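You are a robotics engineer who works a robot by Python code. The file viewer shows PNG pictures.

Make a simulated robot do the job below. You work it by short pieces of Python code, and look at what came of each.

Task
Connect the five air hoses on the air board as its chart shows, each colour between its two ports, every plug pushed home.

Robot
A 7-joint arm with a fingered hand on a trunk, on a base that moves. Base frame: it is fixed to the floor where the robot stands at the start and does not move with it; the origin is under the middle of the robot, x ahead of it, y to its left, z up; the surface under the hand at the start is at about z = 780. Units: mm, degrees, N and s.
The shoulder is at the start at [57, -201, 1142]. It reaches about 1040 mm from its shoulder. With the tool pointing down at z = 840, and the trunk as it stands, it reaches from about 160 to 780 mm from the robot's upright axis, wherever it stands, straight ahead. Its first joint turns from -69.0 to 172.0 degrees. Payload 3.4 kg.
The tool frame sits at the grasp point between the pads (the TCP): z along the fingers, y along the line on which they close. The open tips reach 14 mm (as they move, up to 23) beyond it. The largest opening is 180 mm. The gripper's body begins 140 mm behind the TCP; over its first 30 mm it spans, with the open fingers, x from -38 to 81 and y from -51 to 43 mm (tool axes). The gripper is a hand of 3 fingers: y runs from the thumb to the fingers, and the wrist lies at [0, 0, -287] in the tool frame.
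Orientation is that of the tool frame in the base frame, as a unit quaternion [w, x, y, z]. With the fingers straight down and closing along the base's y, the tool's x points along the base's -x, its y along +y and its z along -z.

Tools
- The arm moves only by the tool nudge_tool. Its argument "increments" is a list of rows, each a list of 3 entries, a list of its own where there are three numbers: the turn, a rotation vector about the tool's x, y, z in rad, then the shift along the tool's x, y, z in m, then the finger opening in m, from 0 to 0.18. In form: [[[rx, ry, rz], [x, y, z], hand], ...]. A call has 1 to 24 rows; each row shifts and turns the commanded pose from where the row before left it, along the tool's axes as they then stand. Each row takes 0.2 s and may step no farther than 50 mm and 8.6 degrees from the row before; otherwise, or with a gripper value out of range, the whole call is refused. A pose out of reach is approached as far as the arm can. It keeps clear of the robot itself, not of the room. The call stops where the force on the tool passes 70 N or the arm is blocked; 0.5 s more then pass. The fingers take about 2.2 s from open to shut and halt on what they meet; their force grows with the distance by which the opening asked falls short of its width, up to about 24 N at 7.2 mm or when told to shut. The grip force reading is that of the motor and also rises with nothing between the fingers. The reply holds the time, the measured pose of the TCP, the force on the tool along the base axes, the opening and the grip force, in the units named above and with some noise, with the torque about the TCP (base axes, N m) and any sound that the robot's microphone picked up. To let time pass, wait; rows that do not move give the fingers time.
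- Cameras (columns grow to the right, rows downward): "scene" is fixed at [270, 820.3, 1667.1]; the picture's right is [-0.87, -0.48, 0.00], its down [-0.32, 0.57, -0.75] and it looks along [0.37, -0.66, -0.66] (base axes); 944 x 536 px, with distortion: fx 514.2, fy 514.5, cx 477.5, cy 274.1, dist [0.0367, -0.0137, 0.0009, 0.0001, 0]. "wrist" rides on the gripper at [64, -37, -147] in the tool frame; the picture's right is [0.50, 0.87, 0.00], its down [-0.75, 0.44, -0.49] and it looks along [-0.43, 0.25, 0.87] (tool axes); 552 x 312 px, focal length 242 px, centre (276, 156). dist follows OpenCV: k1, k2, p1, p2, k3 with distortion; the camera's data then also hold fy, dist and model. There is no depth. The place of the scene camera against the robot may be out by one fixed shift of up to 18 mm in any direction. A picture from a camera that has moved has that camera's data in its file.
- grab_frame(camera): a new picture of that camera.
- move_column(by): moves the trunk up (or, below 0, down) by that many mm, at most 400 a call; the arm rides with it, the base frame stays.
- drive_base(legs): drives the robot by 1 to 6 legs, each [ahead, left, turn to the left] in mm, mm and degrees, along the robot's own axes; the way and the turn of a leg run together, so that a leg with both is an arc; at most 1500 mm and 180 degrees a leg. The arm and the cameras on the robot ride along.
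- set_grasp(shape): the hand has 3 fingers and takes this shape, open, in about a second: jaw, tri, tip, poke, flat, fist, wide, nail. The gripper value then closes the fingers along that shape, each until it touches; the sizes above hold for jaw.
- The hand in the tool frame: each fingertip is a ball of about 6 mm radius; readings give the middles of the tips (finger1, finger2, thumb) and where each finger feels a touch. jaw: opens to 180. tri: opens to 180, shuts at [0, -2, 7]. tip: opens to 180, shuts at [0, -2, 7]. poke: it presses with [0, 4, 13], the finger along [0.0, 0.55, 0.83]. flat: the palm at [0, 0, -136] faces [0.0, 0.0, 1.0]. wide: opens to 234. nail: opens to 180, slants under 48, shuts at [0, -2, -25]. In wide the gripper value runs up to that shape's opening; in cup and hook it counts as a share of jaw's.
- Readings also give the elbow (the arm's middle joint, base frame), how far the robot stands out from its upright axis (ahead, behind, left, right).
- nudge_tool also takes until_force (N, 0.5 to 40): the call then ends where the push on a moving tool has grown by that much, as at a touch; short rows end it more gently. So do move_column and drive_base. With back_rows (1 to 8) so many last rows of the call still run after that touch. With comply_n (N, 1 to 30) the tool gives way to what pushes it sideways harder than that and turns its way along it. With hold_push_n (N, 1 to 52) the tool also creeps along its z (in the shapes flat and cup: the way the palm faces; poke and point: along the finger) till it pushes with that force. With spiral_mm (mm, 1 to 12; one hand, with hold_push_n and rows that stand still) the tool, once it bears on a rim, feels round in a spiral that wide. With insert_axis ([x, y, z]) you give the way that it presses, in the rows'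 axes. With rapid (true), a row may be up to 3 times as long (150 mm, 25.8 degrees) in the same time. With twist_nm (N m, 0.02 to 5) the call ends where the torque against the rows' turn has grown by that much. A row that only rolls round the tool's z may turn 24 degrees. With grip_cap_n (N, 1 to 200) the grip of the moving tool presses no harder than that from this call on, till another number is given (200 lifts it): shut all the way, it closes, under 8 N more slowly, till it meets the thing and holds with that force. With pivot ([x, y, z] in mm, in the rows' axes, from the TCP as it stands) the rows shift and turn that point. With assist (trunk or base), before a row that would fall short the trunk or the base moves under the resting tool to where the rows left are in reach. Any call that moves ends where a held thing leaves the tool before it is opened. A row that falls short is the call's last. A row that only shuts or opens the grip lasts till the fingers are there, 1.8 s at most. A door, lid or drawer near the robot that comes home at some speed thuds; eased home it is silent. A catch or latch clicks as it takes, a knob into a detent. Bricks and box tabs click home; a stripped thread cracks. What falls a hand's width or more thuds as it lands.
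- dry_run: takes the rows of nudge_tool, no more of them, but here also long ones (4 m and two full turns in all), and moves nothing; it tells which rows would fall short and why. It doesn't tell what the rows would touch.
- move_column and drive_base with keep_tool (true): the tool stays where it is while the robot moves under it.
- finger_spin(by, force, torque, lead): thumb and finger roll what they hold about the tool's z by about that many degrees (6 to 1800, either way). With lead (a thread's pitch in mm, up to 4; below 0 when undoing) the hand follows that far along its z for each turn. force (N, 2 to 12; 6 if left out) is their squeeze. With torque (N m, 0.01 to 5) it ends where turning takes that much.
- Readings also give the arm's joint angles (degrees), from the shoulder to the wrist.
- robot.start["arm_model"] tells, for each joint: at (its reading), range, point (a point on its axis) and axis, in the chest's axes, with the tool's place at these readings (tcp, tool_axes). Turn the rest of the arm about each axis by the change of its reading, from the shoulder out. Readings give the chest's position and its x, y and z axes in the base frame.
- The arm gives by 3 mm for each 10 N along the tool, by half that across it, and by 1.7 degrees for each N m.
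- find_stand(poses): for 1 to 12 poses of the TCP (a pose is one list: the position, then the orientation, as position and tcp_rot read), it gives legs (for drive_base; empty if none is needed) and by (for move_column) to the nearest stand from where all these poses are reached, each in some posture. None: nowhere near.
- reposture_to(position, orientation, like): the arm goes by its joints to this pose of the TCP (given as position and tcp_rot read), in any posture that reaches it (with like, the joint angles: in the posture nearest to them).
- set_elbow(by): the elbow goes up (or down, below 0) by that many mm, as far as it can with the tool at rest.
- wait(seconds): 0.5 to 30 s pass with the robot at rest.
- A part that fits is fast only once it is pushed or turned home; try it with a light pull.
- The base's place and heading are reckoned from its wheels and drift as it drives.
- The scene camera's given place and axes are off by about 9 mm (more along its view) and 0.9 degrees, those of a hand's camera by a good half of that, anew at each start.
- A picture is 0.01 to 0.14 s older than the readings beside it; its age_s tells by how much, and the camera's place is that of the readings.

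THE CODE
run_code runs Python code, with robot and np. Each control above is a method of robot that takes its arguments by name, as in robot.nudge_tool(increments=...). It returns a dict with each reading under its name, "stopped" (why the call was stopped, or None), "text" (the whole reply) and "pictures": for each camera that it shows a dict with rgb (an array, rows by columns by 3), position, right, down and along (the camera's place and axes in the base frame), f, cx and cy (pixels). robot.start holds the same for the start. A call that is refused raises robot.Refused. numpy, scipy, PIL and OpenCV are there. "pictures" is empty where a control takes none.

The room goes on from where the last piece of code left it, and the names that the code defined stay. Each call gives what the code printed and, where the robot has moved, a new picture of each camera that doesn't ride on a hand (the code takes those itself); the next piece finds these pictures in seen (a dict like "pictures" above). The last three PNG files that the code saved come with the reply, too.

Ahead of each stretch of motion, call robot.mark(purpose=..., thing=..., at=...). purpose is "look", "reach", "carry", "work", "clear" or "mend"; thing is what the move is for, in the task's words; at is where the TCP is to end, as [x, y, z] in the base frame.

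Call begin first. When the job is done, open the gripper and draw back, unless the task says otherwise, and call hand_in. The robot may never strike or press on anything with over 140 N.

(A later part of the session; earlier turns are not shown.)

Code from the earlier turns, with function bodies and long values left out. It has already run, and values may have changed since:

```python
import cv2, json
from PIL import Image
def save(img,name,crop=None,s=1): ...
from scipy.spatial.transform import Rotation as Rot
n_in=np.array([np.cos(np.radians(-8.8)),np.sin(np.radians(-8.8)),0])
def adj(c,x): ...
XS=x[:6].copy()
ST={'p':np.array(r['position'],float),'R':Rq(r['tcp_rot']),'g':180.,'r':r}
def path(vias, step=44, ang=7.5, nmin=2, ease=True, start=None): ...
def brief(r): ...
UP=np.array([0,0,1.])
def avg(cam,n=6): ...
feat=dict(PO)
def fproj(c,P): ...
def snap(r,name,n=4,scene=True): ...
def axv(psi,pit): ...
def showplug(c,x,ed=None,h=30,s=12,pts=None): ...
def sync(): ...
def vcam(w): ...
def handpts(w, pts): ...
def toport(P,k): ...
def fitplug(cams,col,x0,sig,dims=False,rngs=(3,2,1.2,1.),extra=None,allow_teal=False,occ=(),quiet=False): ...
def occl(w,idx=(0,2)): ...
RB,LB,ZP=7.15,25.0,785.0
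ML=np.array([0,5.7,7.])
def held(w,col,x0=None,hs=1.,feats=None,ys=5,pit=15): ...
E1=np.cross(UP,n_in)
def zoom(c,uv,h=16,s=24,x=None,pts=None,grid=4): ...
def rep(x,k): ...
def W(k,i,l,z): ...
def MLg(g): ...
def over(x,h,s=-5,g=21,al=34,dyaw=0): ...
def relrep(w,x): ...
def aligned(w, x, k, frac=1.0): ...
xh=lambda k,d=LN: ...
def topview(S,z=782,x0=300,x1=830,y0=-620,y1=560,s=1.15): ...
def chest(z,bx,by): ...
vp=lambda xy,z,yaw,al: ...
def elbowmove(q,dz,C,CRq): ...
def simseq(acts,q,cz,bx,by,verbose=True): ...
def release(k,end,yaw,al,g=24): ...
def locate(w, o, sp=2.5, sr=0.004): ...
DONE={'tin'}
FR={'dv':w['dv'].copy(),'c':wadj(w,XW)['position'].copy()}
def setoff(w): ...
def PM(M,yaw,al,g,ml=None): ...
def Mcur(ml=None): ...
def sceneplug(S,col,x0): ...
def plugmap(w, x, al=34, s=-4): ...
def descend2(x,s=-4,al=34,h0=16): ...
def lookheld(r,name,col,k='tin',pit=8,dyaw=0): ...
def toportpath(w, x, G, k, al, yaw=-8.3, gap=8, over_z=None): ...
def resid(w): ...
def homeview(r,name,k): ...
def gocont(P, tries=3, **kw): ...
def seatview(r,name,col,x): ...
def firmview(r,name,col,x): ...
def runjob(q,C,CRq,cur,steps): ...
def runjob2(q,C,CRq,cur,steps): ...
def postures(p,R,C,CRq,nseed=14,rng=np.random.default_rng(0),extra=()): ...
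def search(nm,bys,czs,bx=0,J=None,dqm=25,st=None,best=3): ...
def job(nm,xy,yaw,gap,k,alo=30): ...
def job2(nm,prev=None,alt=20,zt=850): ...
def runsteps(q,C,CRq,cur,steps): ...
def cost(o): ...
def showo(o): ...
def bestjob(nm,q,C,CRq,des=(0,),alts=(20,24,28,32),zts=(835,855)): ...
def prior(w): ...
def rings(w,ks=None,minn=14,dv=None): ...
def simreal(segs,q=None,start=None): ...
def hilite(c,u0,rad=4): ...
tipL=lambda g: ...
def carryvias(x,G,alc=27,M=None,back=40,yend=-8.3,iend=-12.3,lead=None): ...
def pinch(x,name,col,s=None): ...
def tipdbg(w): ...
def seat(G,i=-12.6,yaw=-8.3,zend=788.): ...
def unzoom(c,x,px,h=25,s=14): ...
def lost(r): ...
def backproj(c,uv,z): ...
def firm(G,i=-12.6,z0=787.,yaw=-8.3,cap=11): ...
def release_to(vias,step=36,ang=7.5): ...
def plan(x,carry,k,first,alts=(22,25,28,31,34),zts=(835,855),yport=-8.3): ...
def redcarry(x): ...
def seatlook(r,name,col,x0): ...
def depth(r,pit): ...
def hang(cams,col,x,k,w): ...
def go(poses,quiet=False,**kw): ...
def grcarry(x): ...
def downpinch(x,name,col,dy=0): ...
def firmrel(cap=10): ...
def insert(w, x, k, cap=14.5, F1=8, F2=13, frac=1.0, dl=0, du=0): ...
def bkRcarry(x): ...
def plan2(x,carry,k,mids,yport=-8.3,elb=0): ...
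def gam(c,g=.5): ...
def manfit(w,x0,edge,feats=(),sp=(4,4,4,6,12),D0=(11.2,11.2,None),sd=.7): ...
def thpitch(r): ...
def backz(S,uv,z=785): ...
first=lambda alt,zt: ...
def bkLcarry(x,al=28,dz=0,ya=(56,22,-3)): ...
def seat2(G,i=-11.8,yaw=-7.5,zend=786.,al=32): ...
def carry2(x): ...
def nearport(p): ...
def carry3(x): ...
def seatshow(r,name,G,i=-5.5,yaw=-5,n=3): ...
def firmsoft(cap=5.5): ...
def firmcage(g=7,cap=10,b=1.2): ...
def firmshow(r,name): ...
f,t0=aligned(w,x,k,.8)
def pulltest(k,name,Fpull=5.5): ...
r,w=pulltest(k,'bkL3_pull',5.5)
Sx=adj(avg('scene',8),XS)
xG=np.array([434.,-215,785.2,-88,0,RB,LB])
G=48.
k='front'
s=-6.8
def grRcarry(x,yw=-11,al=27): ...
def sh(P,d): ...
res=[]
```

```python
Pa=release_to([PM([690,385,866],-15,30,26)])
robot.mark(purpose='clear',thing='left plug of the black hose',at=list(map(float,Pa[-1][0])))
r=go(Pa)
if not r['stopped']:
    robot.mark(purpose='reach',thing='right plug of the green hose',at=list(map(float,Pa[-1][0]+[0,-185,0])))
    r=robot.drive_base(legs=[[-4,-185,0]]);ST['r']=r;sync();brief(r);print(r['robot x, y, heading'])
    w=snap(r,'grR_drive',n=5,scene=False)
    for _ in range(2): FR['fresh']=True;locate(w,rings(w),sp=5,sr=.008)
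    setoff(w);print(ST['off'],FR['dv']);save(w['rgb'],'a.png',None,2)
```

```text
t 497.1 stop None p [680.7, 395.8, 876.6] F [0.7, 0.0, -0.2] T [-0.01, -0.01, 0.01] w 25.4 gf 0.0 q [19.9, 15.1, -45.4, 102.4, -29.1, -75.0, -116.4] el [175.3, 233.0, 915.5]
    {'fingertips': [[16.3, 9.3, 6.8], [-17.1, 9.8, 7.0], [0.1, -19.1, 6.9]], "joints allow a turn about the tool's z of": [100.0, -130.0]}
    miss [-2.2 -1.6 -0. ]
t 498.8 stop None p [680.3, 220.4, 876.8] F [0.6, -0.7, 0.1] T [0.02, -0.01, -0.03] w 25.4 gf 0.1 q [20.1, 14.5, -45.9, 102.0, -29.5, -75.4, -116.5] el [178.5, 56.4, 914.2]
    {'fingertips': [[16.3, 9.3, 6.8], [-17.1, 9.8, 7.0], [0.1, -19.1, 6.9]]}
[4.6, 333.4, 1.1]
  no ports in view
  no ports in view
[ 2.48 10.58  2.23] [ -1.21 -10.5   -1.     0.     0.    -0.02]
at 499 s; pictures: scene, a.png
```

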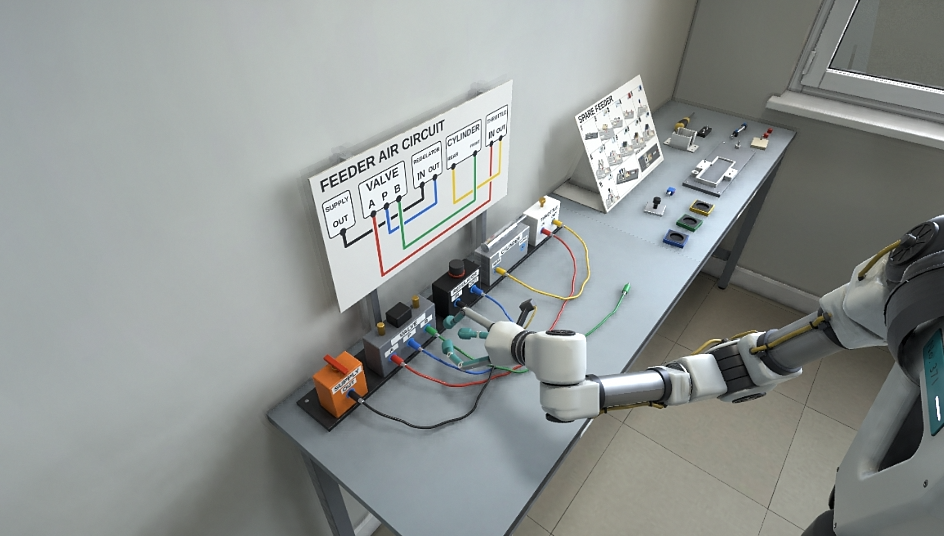

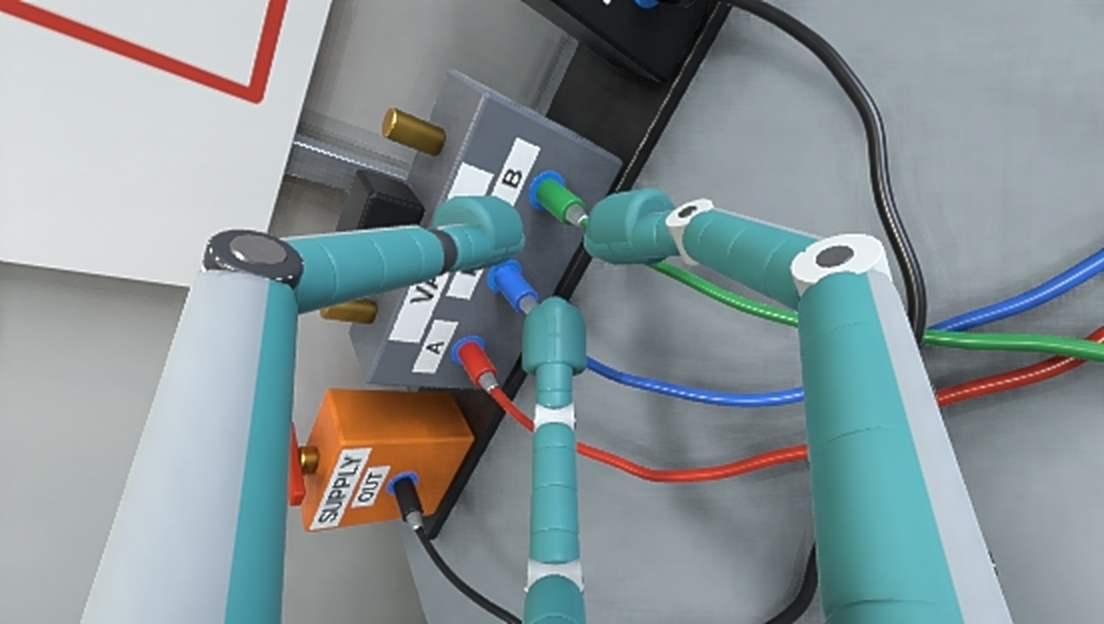

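```python
c=vcam(w);ks=['sup','A','P','B'];print([fproj(c,feat[q])[0].round(1) for q in ks])
Image.fromarray(np.hstack([zoom(c,fproj(c,feat[q])[0],20,9,x=xh(q),pts=feat[q]) for q in ks])).save('a.png')
```

```text
[array([200.8, 237.8]), array([233.9, 170.5]), array([252.3, 132.9]), array([273.4,  89.9])]
at 499 s; pictures: a.png
```

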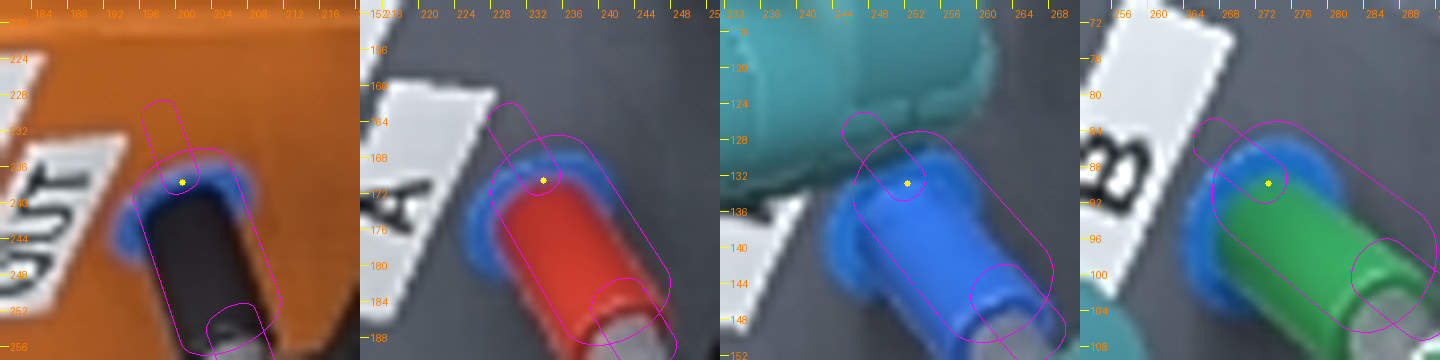

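```python
man={'sup':(np.array([201.,241.3]),0,100),'A':(np.array([234.3,175.3]),0,100),'P':(np.array([253.,138]),0,100),'B':(np.array([273.7,94.8]),0,100)}
FR['fresh']=True;locate(w,man,sp=5,sr=.004)
o=rings(w);print({q:(v[0].round(1),v[2]) for q,v in o.items()})
o2={q:(v[0],v[1],100) for q,v in o.items() if v[2]>=30 and q!='P'}
if len(o2)>=2: FR['fresh']=True;locate(w,o2,sp=4,sr=.003)
setoff(w);c=vcam(w);print(ST['off'])
Image.fromarray(np.hstack([zoom(c,fproj(c,feat[q])[0],20,9,x=xh(q),pts=feat[q]) for q in ks])).save('a.png')
Pb=path([PM([560,10,858],-48,32,22),PM([446,-165,830],-80,33,21),over(xG,20,s)],step=38)
P2=path([over(xG,-1,s)],start=Pb[-1]);P3=path(grRcarry(xG),start=P2[-1],step=24,ang=5.5)
P4=path([PM(W(k,-40,0,826),-8.3,26,0),PM(W(k,-12,0,826),-8.3,26,0),PM(W(k,-30,0,856),-8.3,26,0)],start=P3[-1],step=30)
showo(simreal([('go',Pb),('pick',P2),('carry',P3),('port',P4)]));print(len(Pb))
```

```text
view [ -0.88 -13.68   0.03] [ 0.06  0.08 -1.09] {'sup': 100, 'A': 100, 'P': 100, 'B': 100} res 0.3
{'sup': (array([200.4, 241.1]), 39), 'A': (array([233.4, 174.5]), 43), 'P': (array([251.9, 137.5]), 32), 'B': (array([272.9,  94.9]), 53)}
  view [ -2.19 -13.82  -0.23] [ 0.02  0.09 -1.08] {'sup': 100, 'A': 100, 'B': 100} res 0.1
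[ 1.22 15.56  1.51]
   go        3   19   -9  100  -37 -103  -91 |   78    7  900 sv 0.47 e 0 z 897..912 dq 4
   pick      2   18  -10   98  -37 -101  -89 |   74    8  900 sv 0.53 e 0 z 900..900 dq 1
   carry    10   58  -33   84   -3  -22 -106 |  100 -191 1057 sv 0.26 e 0 z 900..1058 dq 6
   port      4   59  -26   95  -10  -26 -103 |   77 -197 1060 sv 0.26 e 0 z 1038..1061 dq 5
15
at 499 s; pictures: a.png
```

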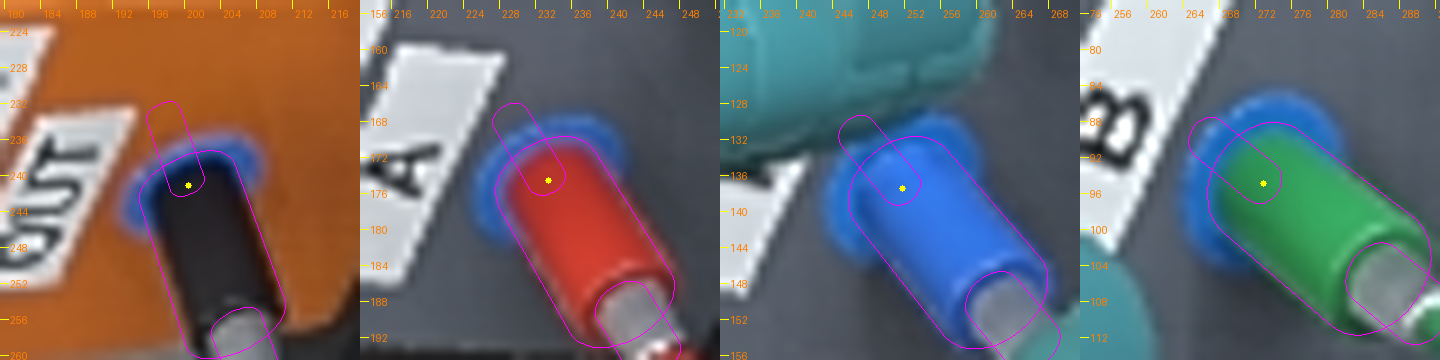

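```python
robot.mark(purpose='reach',thing='right plug of the green hose',at=list(map(float,over(xG,-1,s)[0])))
r=go(Pb)
w=snap(r,'grR',n=5,scene=False);locate(w,rings(w));setoff(w);c=vcam(w)
x,ed=fitplug([c],'gr',np.r_[xG[:2],ZP,xG[3],0],[6,6,.2,8,.7],occ=occl(w),allow_teal=True,rngs=(6,4,3,2,1.2,1))
a=axv(x[3],0);print(np.array([a,np.cross(UP,a),UP])@(handpts(w,MLg(21))[0]-x[:3]))
Image.fromarray(np.hstack([showplug(c,x,ed[0],32,12),cv2.resize(plugmap(w,x,s=s),(768,768))])).save('a.png')
```

```text
t 502.3 stop None p [445.0, -201.8, 819.0] F [0.3, 0.3, -0.3] T [0.0, -0.02, -0.02] w 22.1 gf 0.1 q [3.5, 20.4, -10.3, 100.8, -36.3, -104.0, -90.7] el [79.9, 0.8, 903.9]
    {'fingertips': [[15.3, 8.5, 6.0], [-15.1, 9.3, 6.6], [0.4, -17.2, 6.7]], "joints allow a turn about the tool's z of": [290.0, -130.0]}
    miss [ 2.3 -5.9  1.3]
  no ports in view
gr fit [ 437.39 -210.21  784.88  -88.8     0.2 ] sd [0.13 0.23 0.24 0.6  0.7 ] n [78] rms 0.47
[ 2.55 -1.76 20.65]
at 502 s; pictures: scene, a.png
```

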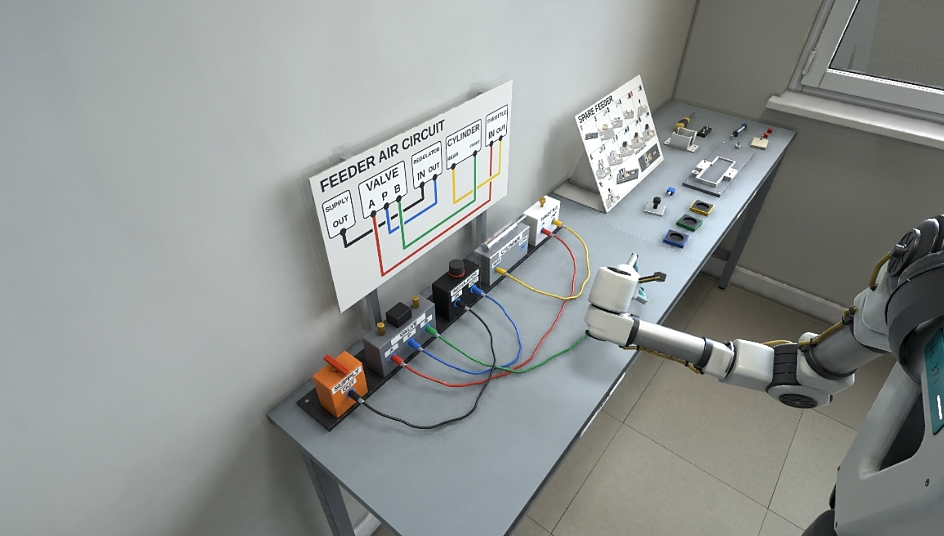

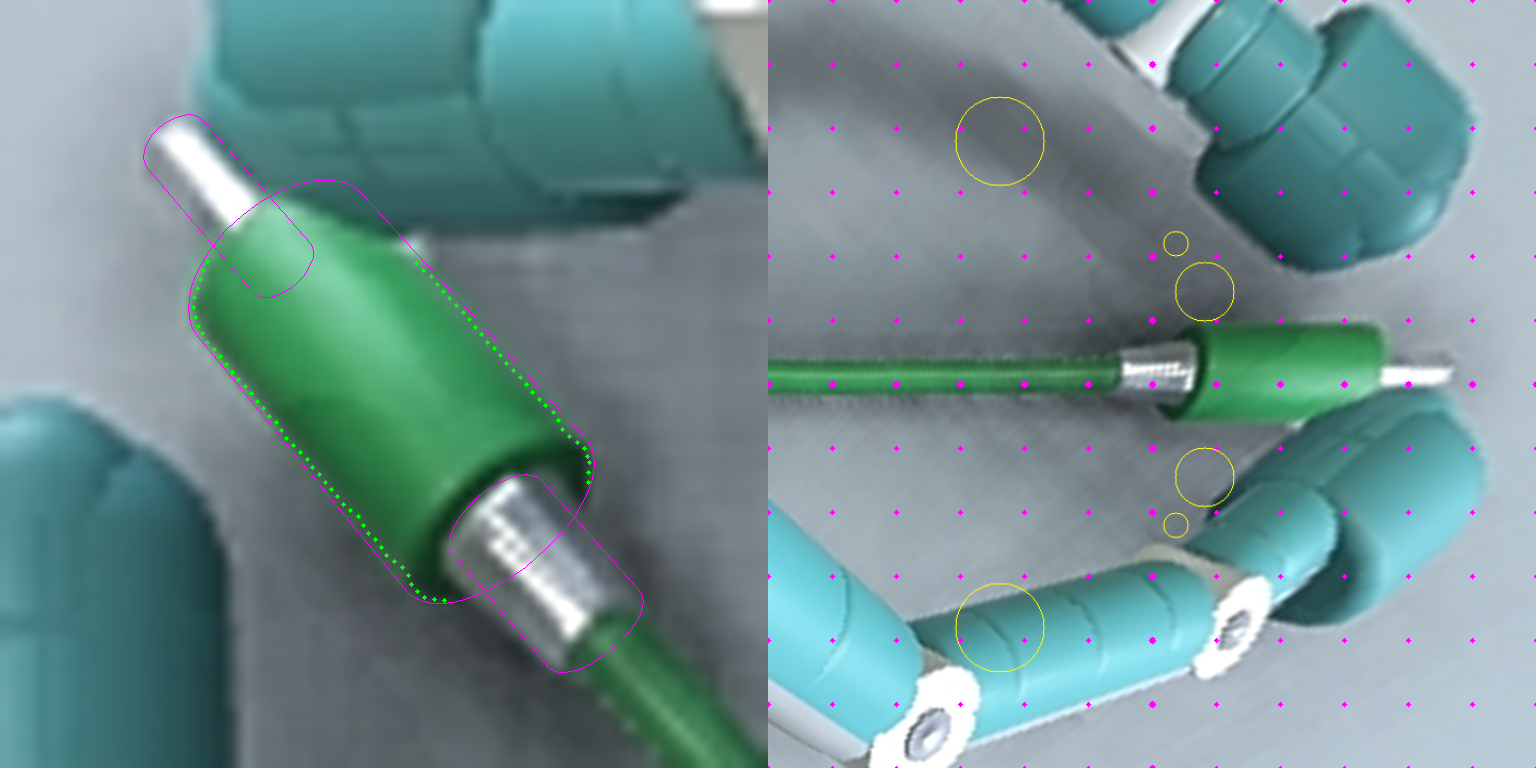

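```python
x[2]=785.2;x[4]=0;s=-7.
r=go([over(x,16.5,-2,21),over(x,11,-6.3,21),over(x,6,s,21),over(x,2.4,s,21),over(x,.8,s,21)])
w=snap(r,'grR_d',n=6,scene=False);locate(w,rings(w));setoff(w);c=vcam(w)
x2,ed=fitplug([c],'gr',np.r_[x[:2],ZP,x[3],0],[3,3,.2,3,.7],occ=occl(w),allow_teal=True,rngs=(3,2,1.2,1))
relrep(w,x2);a=axv(x[3],0);print(np.array([a,np.cross(UP,a),UP])@(handpts(w,MLg(21))[0]-x2[:3]))
x4,_=fitplug([c],'gr',x2[:5],[3,3,5,3,.7],occ=occl(w),allow_teal=True,rngs=(1.2,1))
Image.fromarray(showplug(c,x2,ed[0],32,12)).save('a.png')
```

```text
t 503.8 stop None p [444.6, -190.5, 799.9] F [0.5, -0.2, -0.4] T [-0.03, -0.02, 0.01] w 22.1 gf 0.1 q [3.6, 19.1, -11.3, 98.0, -37.1, -103.3, -88.2] el [81.4, 10.9, 901.6]
    {'fingertips': [[15.3, 8.5, 6.0], [-15.1, 9.3, 6.6], [0.4, -17.2, 6.7]], "joints allow a turn about the tool's z of": [280.0, -140.0]}
    miss [ 0.5 -4.2  1.7]
  no ports in view
gr fit [ 437.77 -210.83  784.39  -88.93   -0.3 ] sd [0.31 0.6  0.61 0.52 0.72] n [93] rms 0.75
  tips in plug frame [[-8.0, -16.9, 1.5], [-8.0, 13.5, 0.4], [6.9, -1.9, 22.4]]
[-6.86 -1.63  0.89]
gr fit [ 438.92 -213.03  782.09  -89.05    0.1 ] sd [0.36 0.68 0.69 0.53 0.79] n [91] rms 0.5
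at 504 s; pictures: scene, a.png
```

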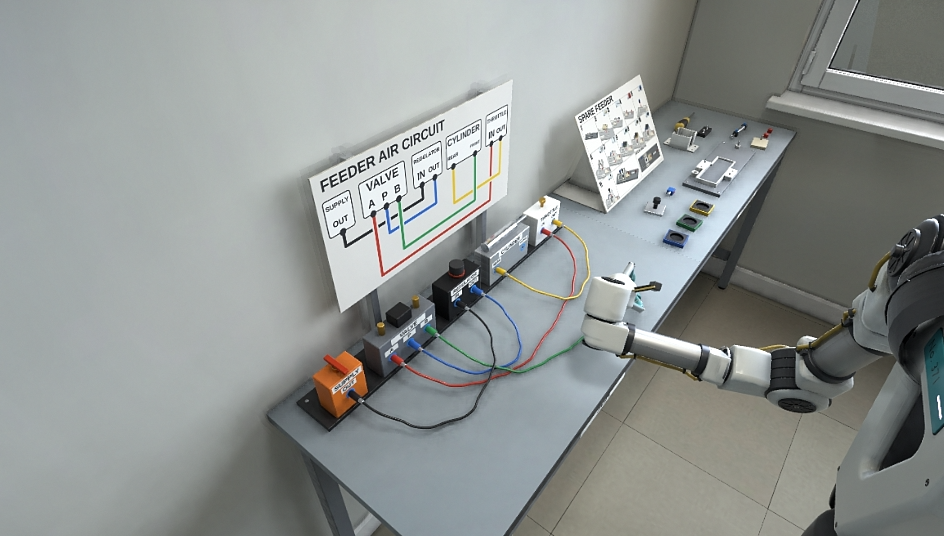

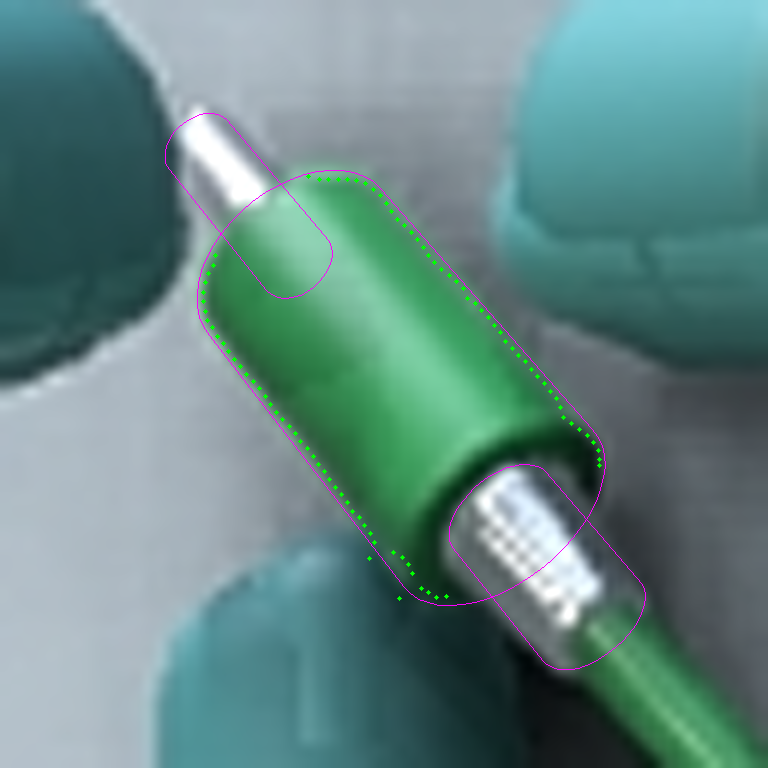

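```python
x=x2.copy();x[:2]=[437.9,-210.9];x[2]=784.8;x[4]=0;s=-7.
r=go([over(x,0,s,21),over(x,-.8,s,18),over(x,-1.2,s,14.5),over(x,-1.5,s,11)],grip_cap_n=2.5)
w=snap(r,'grR_p',n=3,scene=False);locate(w,rings(w));c=vcam(w)
x2,ed=fitplug([c],'gr',np.r_[x[:2],785,x[3],0],[3,3,1,5,3],occ=occl(w),allow_teal=True);relrep(w,x2)
Image.fromarray(np.hstack([showplug(c,x2,ed[0],32,12),zoom(c,fproj(c,x2[:3])[0],32,12)])).save('a.png')
```

```text
t 504.9 stop None p [446.6, -190.6, 794.9] F [-1.3, 0.4, 0.7] T [-0.02, 0.03, -0.02] w 16.1 gf 2.6 q [3.9, 18.8, -11.5, 97.1, -37.2, -102.9, -87.6] el [82.7, 12.1, 899.2]
    {'fingertips': [[11.9, 4.5, 5.6], [-12.1, 5.0, 5.7], [0.5, -11.2, 5.9]], 'touch': [[11.6, 8.4, 6.2], [-10.9, 7.8, 5.5], None], "joints allow a turn about the tool's z of": [280.0, -140.0]}
    miss [ 0.8 -5.8  0.8]
  no ports in view
gr fit [ 437.95 -211.72  784.2   -89.61    1.47] sd [0.56 0.94 1.04 1.24 2.09] n [46] rms 0.86
  tips in plug frame [[-7.5, -11.8, 1.8], [-8.1, 12.2, 1.3], [1.8, -0.2, 14.4]]
at 505 s; pictures: scene, a.png
```

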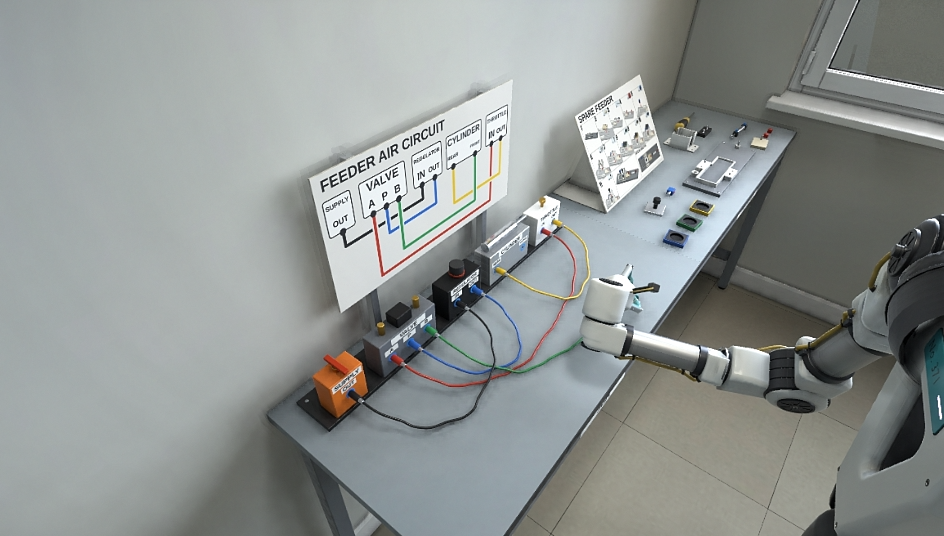

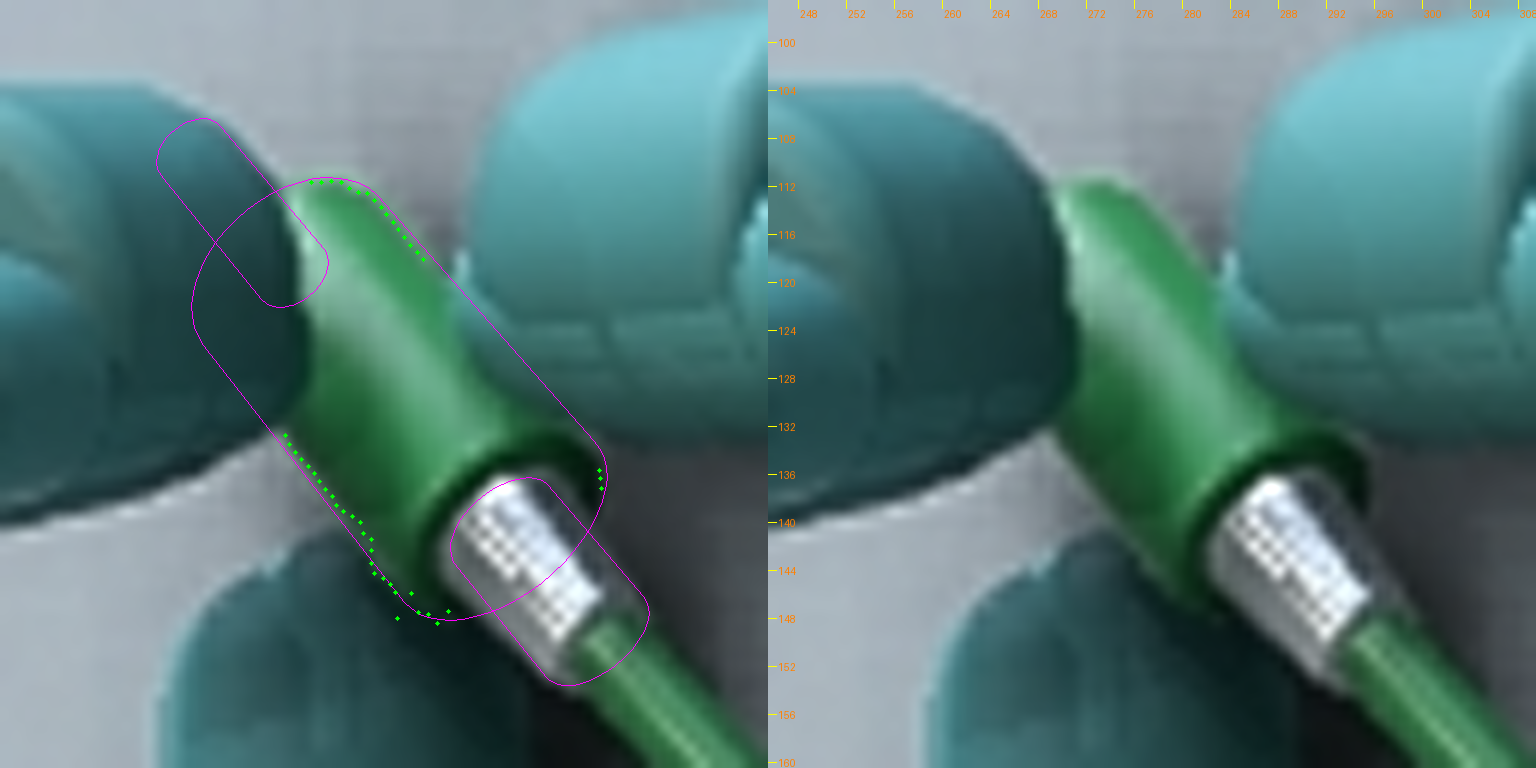

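```python
setoff(w);G=50.
vias=[PM(np.r_[Mcur()[:2]+[1.5,0],797],x[3]+1,31.5,11),PM([460,-222,808],-72,27,11),PM([520,-222,814],-42,27,11),PM(W('tin',-105,G+8,813),-19,28,11),PM(W('tin',-42,G+1,806),-11.5,29.5,11),PM(W('tin',-19,G,803),-11,31,11)]
robot.mark(purpose='carry',thing='right plug of the green hose to the cylinder FRONT port',at=list(map(float,vias[-1][0])))
r=gocont(path(vias,step=22,ang=5.3))
w=snap(r,'grR_c',n=6,scene=False);FR['fresh']=True;locate(w,rings(w),sp=4);setoff(w);c=vcam(w);print(tipdbg(w))
zz=w['R'][:,2];psi=np.degrees(np.arctan2(zz[1],zz[0])+FR['dv'][5]);print(psi,toport(Mcur(),'tin'))
x,ed=held(w,'gr',x0=np.r_[Mcur()+axv(psi,6)*7,psi-2,6])
Image.fromarray(showplug(c,x,ed[0],32,12)).save('a.png');save(w['rgb'],'b.png',None,2)
```

```text
t 509.5 stop None p [692.5, -207.1, 813.6] F [-0.3, -0.1, -0.6] T [0.01, 0.02, -0.02] w 11.3 gf 0.1 q [10.0, 58.7, -33.0, 85.9, -4.7, -24.1, -105.9] el [98.4, -191.2, 1059.6]
    {'fingertips': [[12.4, 7.2, 7.9], [-11.8, 7.1, 8.4], [-0.7, -12.1, 7.0]], 'touch': [[7.2, 6.9, 7.8], [-6.9, 6.8, 8.1], None], "joints allow a turn about the tool's z of": [360.0, -150.0]}
    miss [ 1.7 -5.1  0.7]
  view [-14.62 -13.95  -0.46] [ 0.09  0.1  -1.11] {'front': 96, 'tin': 91} res 0.0
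[array([-22.4,  39.5, -28.1]), array([-20.7,  63.7, -28.1]), array([-12.6,  52. , -11. ])]
-11.123548826515934 [-21.8   51.89 -26.23]
gr fit [ 689.53 -224.62  801.2   -18.7     3.45] sd [0.63 0.19 0.55 1.07 1.79] n [53] rms 0.66
  pinch at [-6.89  0.31  0.05] yaw off -8.7
at 510 s; pictures: scene, a.png, b.png
```

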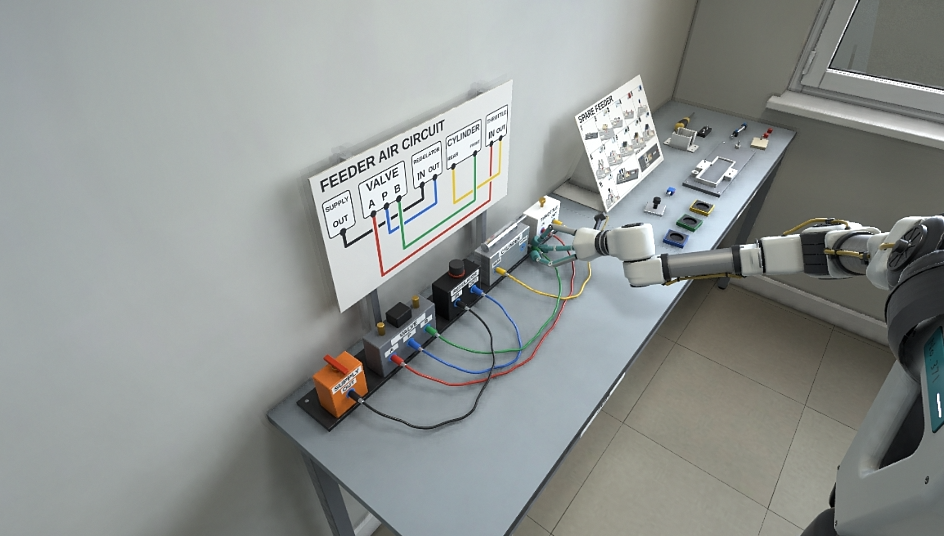

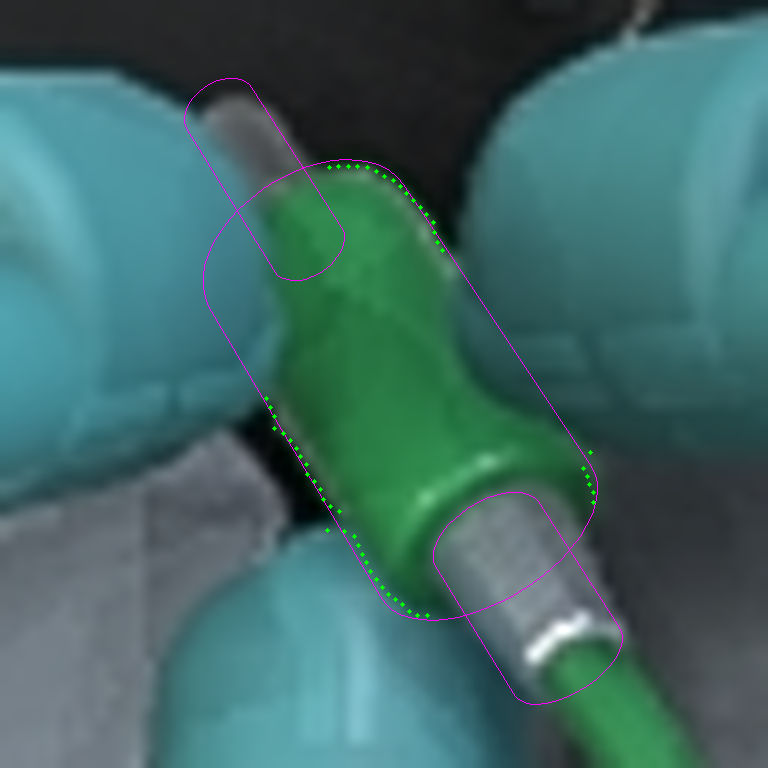

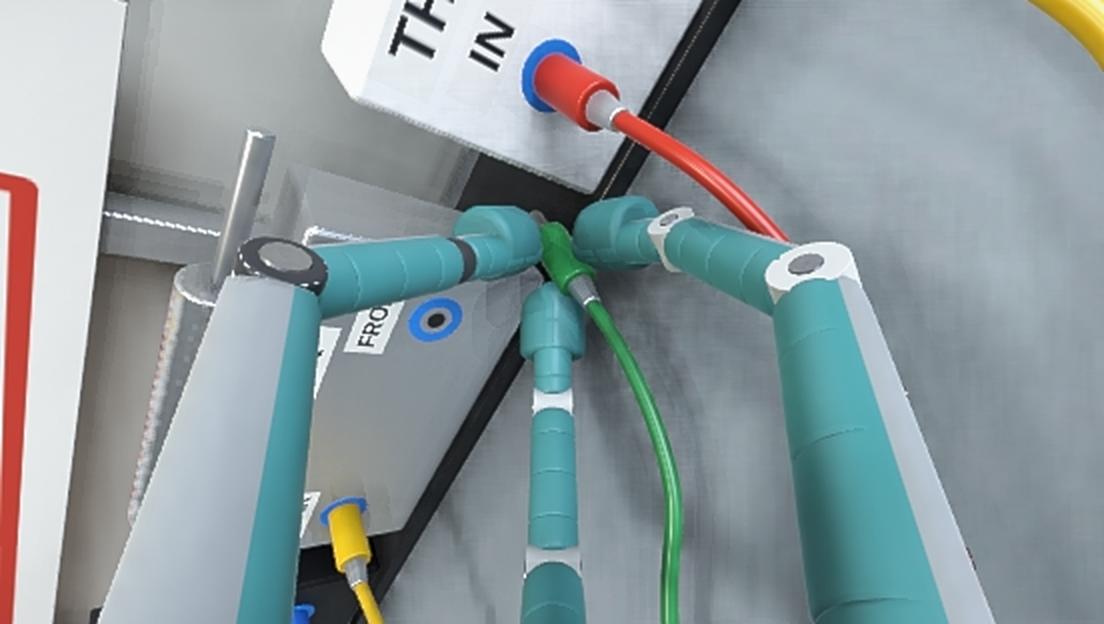

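```python
G=51.
robot.mark(purpose='work',thing='seat the plug in the fingers on the plate edge',at=list(map(float,PM(W('tin',-11.8,G,787.5),-14,32,11)[0])))
r=gocont([PM(W('tin',i,G,z),yw,al,11) for i,z,yw,al in ((-18,802,-12.7,31.3),(-13.5,800.5,-14,31.7),(-10.6,797.8,-14,32),(-9.9,794.8,-14,32),(-10.4,792,-14,32),(-11.2,789.6,-14,32),(-11.6,787.5,-14,32))])
w=snap(r,'grR_s',n=4,scene=False);locate(w,rings(w));c=vcam(w);print(tipdbg(w))
x,ed=fitplug([c],'gr',np.r_[W('tin',-4.5,G-1,795.3),-20,1],[3,3,.5,4,5],occ=occl(w),allow_teal=True,rngs=(3,2,1.2,1));relrep(w,x);print(toport(x[:3],'tin'))
if r['touch'][2] is not None: print(thpitch(r),depth(r,x[4]))
Image.fromarray(showplug(c,x,ed[0],32,12)).save('a.png')
```

```text
t 511.9 stop None p [702.0, -208.0, 803.3] F [-0.9, 0.4, 6.1] T [-0.01, 0.02, -0.02] w 10.9 gf 0.0 q [12.5, 55.6, -33.4, 83.5, -3.1, -26.5, -108.6] el [111.1, -178.8, 1043.1]
    {'fingertips': [[10.6, 3.9, 6.7], [-11.3, 3.9, 7.3], [0.0, -13.0, 6.2]], 'touch': [[7.8, 3.9, 8.5], [-6.4, 3.8, 6.9], [0.6, -9.6, 11.4]], "joints allow a turn about the tool's z of": [360.0, -150.0]}
    miss [ 1.  -4.   4.6]
  view [-14.6  -15.09  -1.02] [ 0.1   0.11 -1.15] {'front': 104, 'tin': 99} res 0.0
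[array([-12.4,  40.3, -34.8]), array([ -9.9,  62.1, -35. ]), array([ -3. ,  50. , -20.1])]
gr fit [ 698.95 -227.23  796.17  -19.74   14.12] sd [1.2  0.3  1.01 2.03 3.49] n [49] rms 0.83
  tips in plug frame [[-5.8, -10.0, -1.6], [-7.7, 11.8, -1.4], [4.8, 1.4, 10.9]]
[ -5.28  49.04 -31.82]
24.8 [np.float64(0.9), np.float64(1.3)]
at 512 s; pictures: scene, a.png
```

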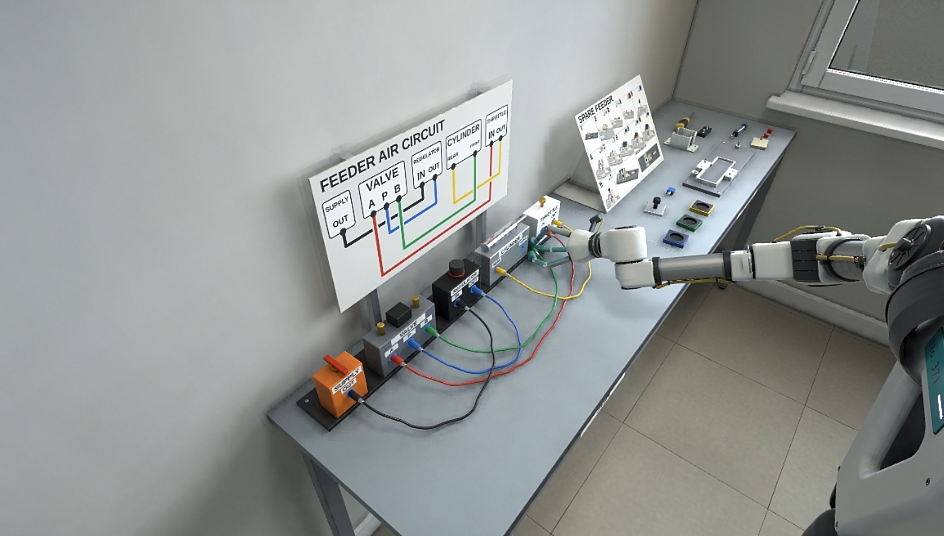

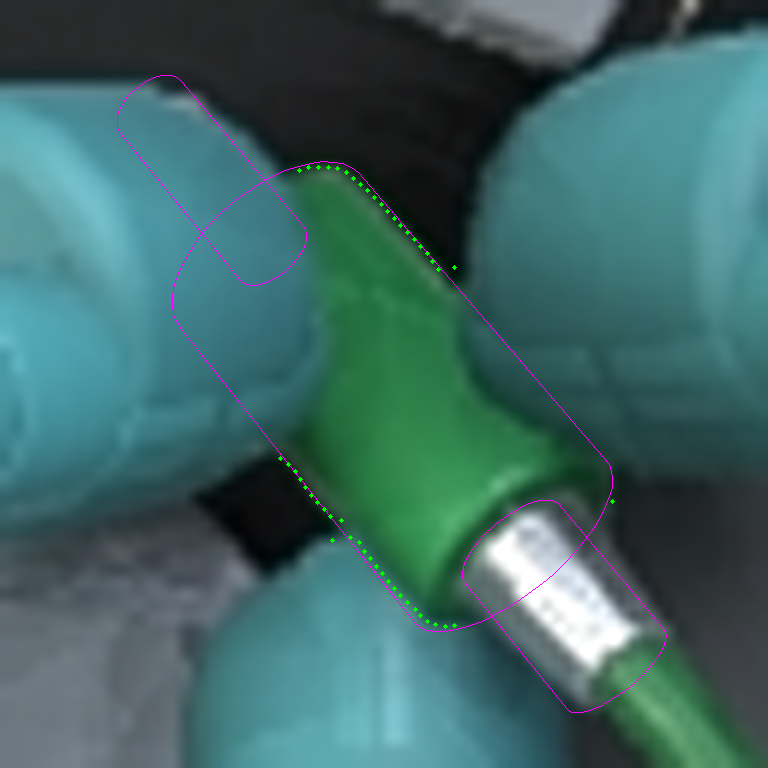

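```python
p0,R0=ST['p'].copy(),ST['R'].copy()
r=gocont([(p0+n_in*1.2+UP*1.6,R0,11),(p0+n_in*2.2+UP*1.2,R0,11),(p0+n_in*2.2+UP*.2,R0,14.2),(p0+n_in*1.8-UP*.6,R0,14.2)])
w=snap(r,'grR_s2',n=4,scene=False);locate(w,rings(w));c=vcam(w);print(tipdbg(w))
x,ed=fitplug([c],'gr',np.r_[W('tin',-4.,G-1.5,795.5),-20,3],[3,3,.5,4,5],occ=occl(w),allow_teal=True,rngs=(3,2,1.2,1));relrep(w,x);print(toport(x[:3],'tin'))
if r.get('touch') and r['touch'][2] is not None: print(thpitch(r),depth(r,x[4]))
Image.fromarray(showplug(c,x,ed[0],32,12)).save('a.png')
```

```text
t 513.3 stop None p [704.2, -207.7, 799.3] F [-1.0, 0.7, 2.5] T [-0.02, 0.01, -0.01] w 14.2 gf 0.0 q [13.1, 55.2, -33.8, 82.8, -3.0, -26.3, -108.8] el [110.2, -175.7, 1042.1]
    {'fingertips': [[7.1, 9.7, 6.8], [-5.0, 9.6, 5.9], [0.1, -16.6, 7.7]], 'touch': [[4.6, 6.0, 5.3], [-8.0, 14.5, 4.1], [-0.1, -11.4, 9.8]], "joints allow a turn about the tool's z of": [360.0, -150.0]}
    miss [ 1.5 -3.4  1.2]
  view [-13.9  -14.45   0.43] [ 0.13  0.07 -1.15] {'front': 107, 'tin': 103} res 0.0
[array([-12.9,  43.9, -43. ]), array([-12.5,  56. , -42.4]), array([  2.3,  49.4, -21.1])]
gr fit [ 699.23 -229.6   796.14  -24.97   -4.47] sd [0.99 0.24 0.83 1.37 1.75] n [58] rms 0.65
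  tips in plug frame [[-6.2, -5.1, -11.7], [-9.3, 6.6, -11.3], [5.0, 4.5, 11.2]]
[ -4.66  46.74 -31.85]
-9.5 [np.float64(11.7), np.float64(11.2)]
at 513 s; pictures: scene, a.png
```

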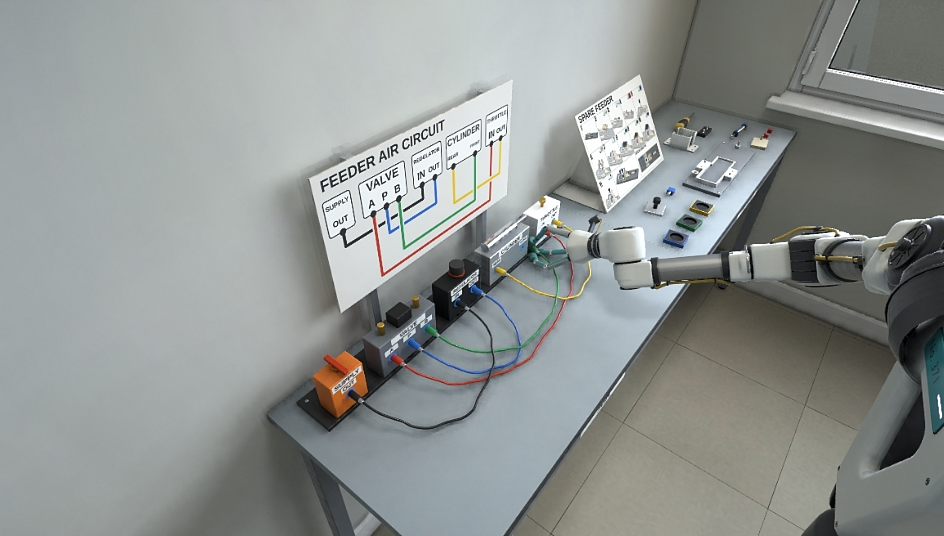

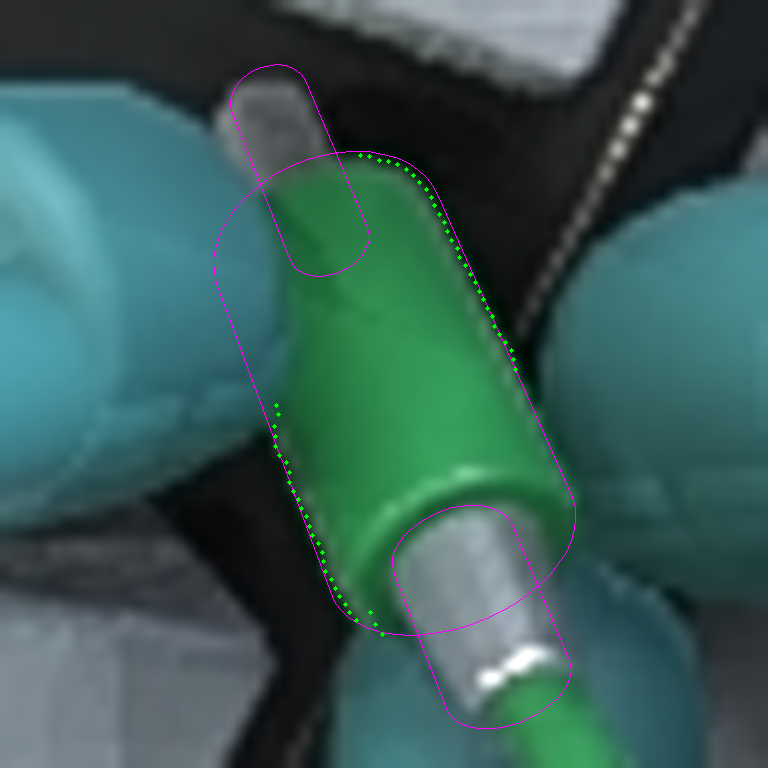

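```python
r=robot.wait(seconds=1.5);ST['r']=r;brief(r)
w=snap(r,'grR_s3',n=5,scene=False);locate(w,rings(w));c=vcam(w);Sx=adj(avg('scene',4),XS);print(tipdbg(w))
x,ed=fitplug([c],'gr',np.r_[W('tin',-4.,G-2.5,795.3),-22,0],[3,3,.3,5,1],occ=occl(w),allow_teal=True,rngs=(3,2,1.2,1));relrep(w,x);print(toport(x[:3],'tin'))
Image.fromarray(np.hstack([showplug(c,x,ed[0],32,12),zoom(Sx,fproj(Sx,x[:3])[0],16,24,x=x)])).save('a.png')
```

```text
t 514.8 stop None p [704.4, -208.4, 798.3] F [-2.7, 0.8, 3.7] T [-0.04, 0.09, -0.01] w 15.0 gf 0.1 q [12.9, 55.3, -33.7, 82.9, -3.1, -26.5, -108.7] el [110.2, -175.7, 1042.1]
    {'mean force': [-1.81, 0.25, 2.8], 'fingertips': [[11.3, 5.6, 7.2], [-10.1, 8.3, 7.3], [-0.4, -14.0, 6.6]], 'touch': [[8.1, 2.9, 6.0], [-12.6, 5.6, 13.2], [0.3, -11.1, 9.0]]}
  view [-13.82 -13.79  -0.53] [ 0.19  0.08 -1.17] {'front': 107, 'tin': 103} res 0.0
[array([-12. ,  39.2, -39.8]), array([-11.4,  60.6, -42. ]), array([ -1.1,  49.8, -22.8])]
gr fit [ 697.33 -229.72  796.02  -25.33    0.77] sd [1.01 0.25 0.88 1.13 1.19] n [54] rms 0.74
  tips in plug frame [[-3.2, -8.5, -7.8], [-8.9, 12.2, -10.0], [4.3, 4.9, 9.1]]
[ -6.52  46.34 -31.97]
at 515 s; pictures: scene, a.png
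```

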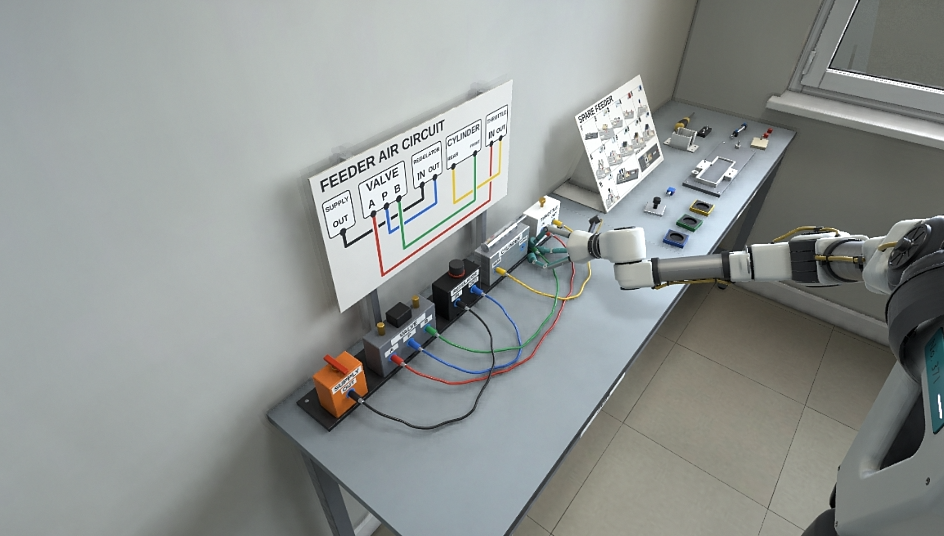

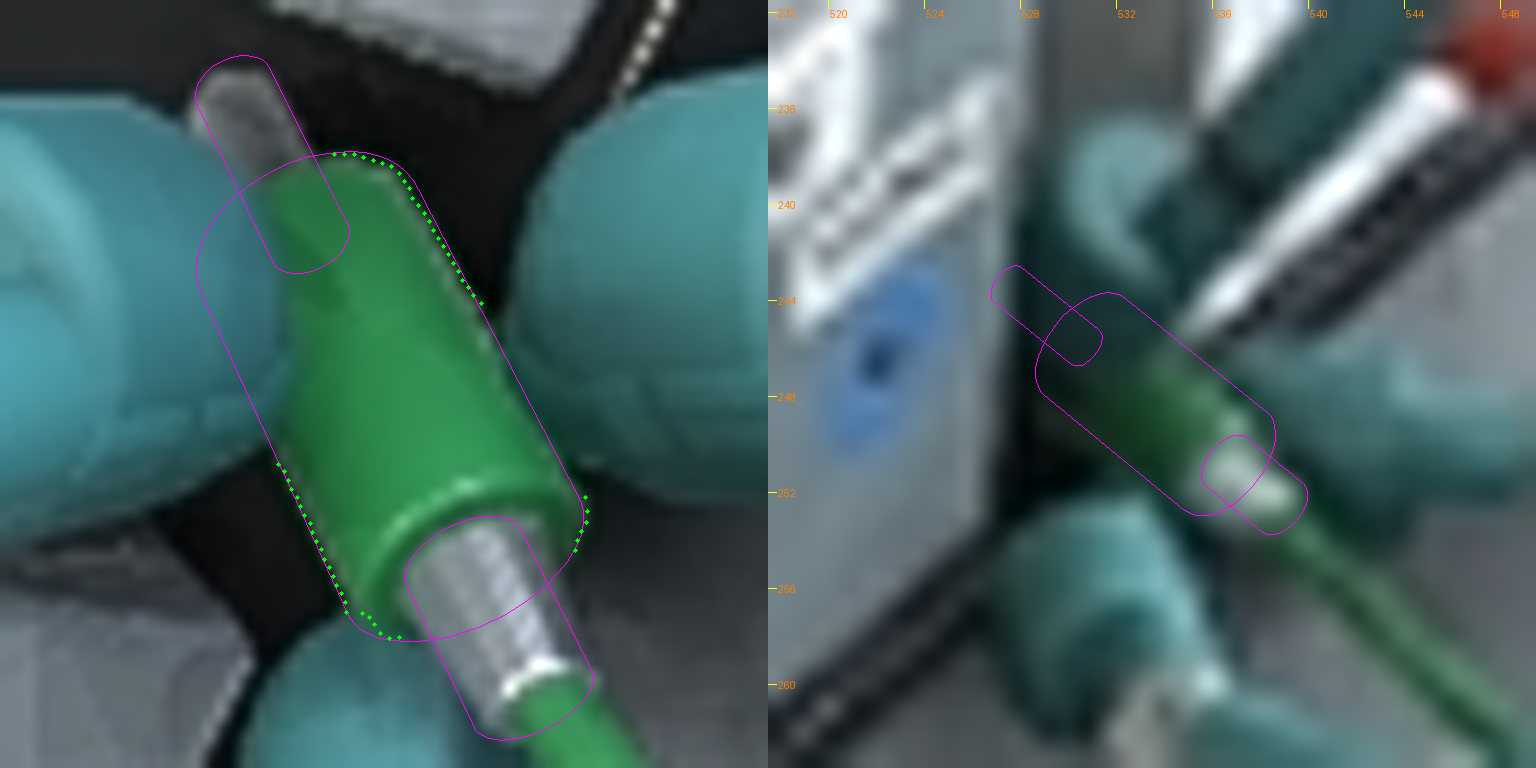

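```python
p0,R0=ST['p'].copy(),ST['R'].copy();M=p0+R0@ML
def psy(d,dyaw,g):
    R=Rot.from_rotvec(UP*np.radians(dyaw)).as_matrix()@R0;return (M+n_in*d[0]+E1*d[1]+UP*d[2]-R@ML,R,g)
r=gocont([psy((-.8,-.6,1.3),-1.2,14.2),psy((-1.7,-1.7,2),-3,14.2),psy((-2.2,-2.6,2),-4.5,14.2)])
w=snap(r,'grR_s4',n=5,scene=False);locate(w,rings(w));c=vcam(w);Sx=adj(avg('scene',4),XS);print(tipdbg(w))
x,ed=fitplug([c],'gr',np.r_[W('tin',-6.,G-4.5,795.3),-24,0],[3,3,.3,5,1.5],occ=occl(w),allow_teal=True,rngs=(3,2,1.2,1));relrep(w,x);print(toport(x[:3],'tin'))
Image.fromarray(np.hstack([showplug(c,x,ed[0],32,12),zoom(Sx,fproj(Sx,x[:3])[0],16,24,x=x)])).save('a.png')
```

```text
t 516.1 stop None p [702.3, -211.5, 801.7] F [0.1, 0.6, 2.3] T [-0.02, 0.01, -0.05] w 14.0 gf 0.1 q [12.7, 53.5, -32.5, 84.3, -5.1, -32.4, -106.6] el [112.5, -168.7, 1034.5]
    {'fingertips': [[11.3, 6.7, 6.9], [-13.4, 4.5, 7.2], [0.0, -11.6, 6.9]], 'touch': [[7.6, 5.3, 7.0], None, [1.6, -7.9, 8.9]], "joints allow a turn about the tool's z of": [360.0, -140.0]}
    miss [ 2.  -5.2  1.6]
  view [-14.88 -14.25  -0.6 ] [ 0.14  0.1  -1.14] {'front': 107, 'tin': 97} res 0.0
[array([-15.1,  36.7, -38.1]), array([ -9.5,  60.8, -36.3]), array([ -3.7,  46.2, -22.5])]
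gr fit [ 693.36 -231.1   796.35  -30.98    5.87] sd [1.04 0.21 0.94 1.94 2.79] n [56] rms 1.05
  tips in plug frame [[-2.2, -9.0, -6.3], [-6.1, 15.4, -4.1], [6.3, 4.2, 8.5]]
[-10.25  44.4  -31.64]
at 516 s; pictures: scene, a.png
```

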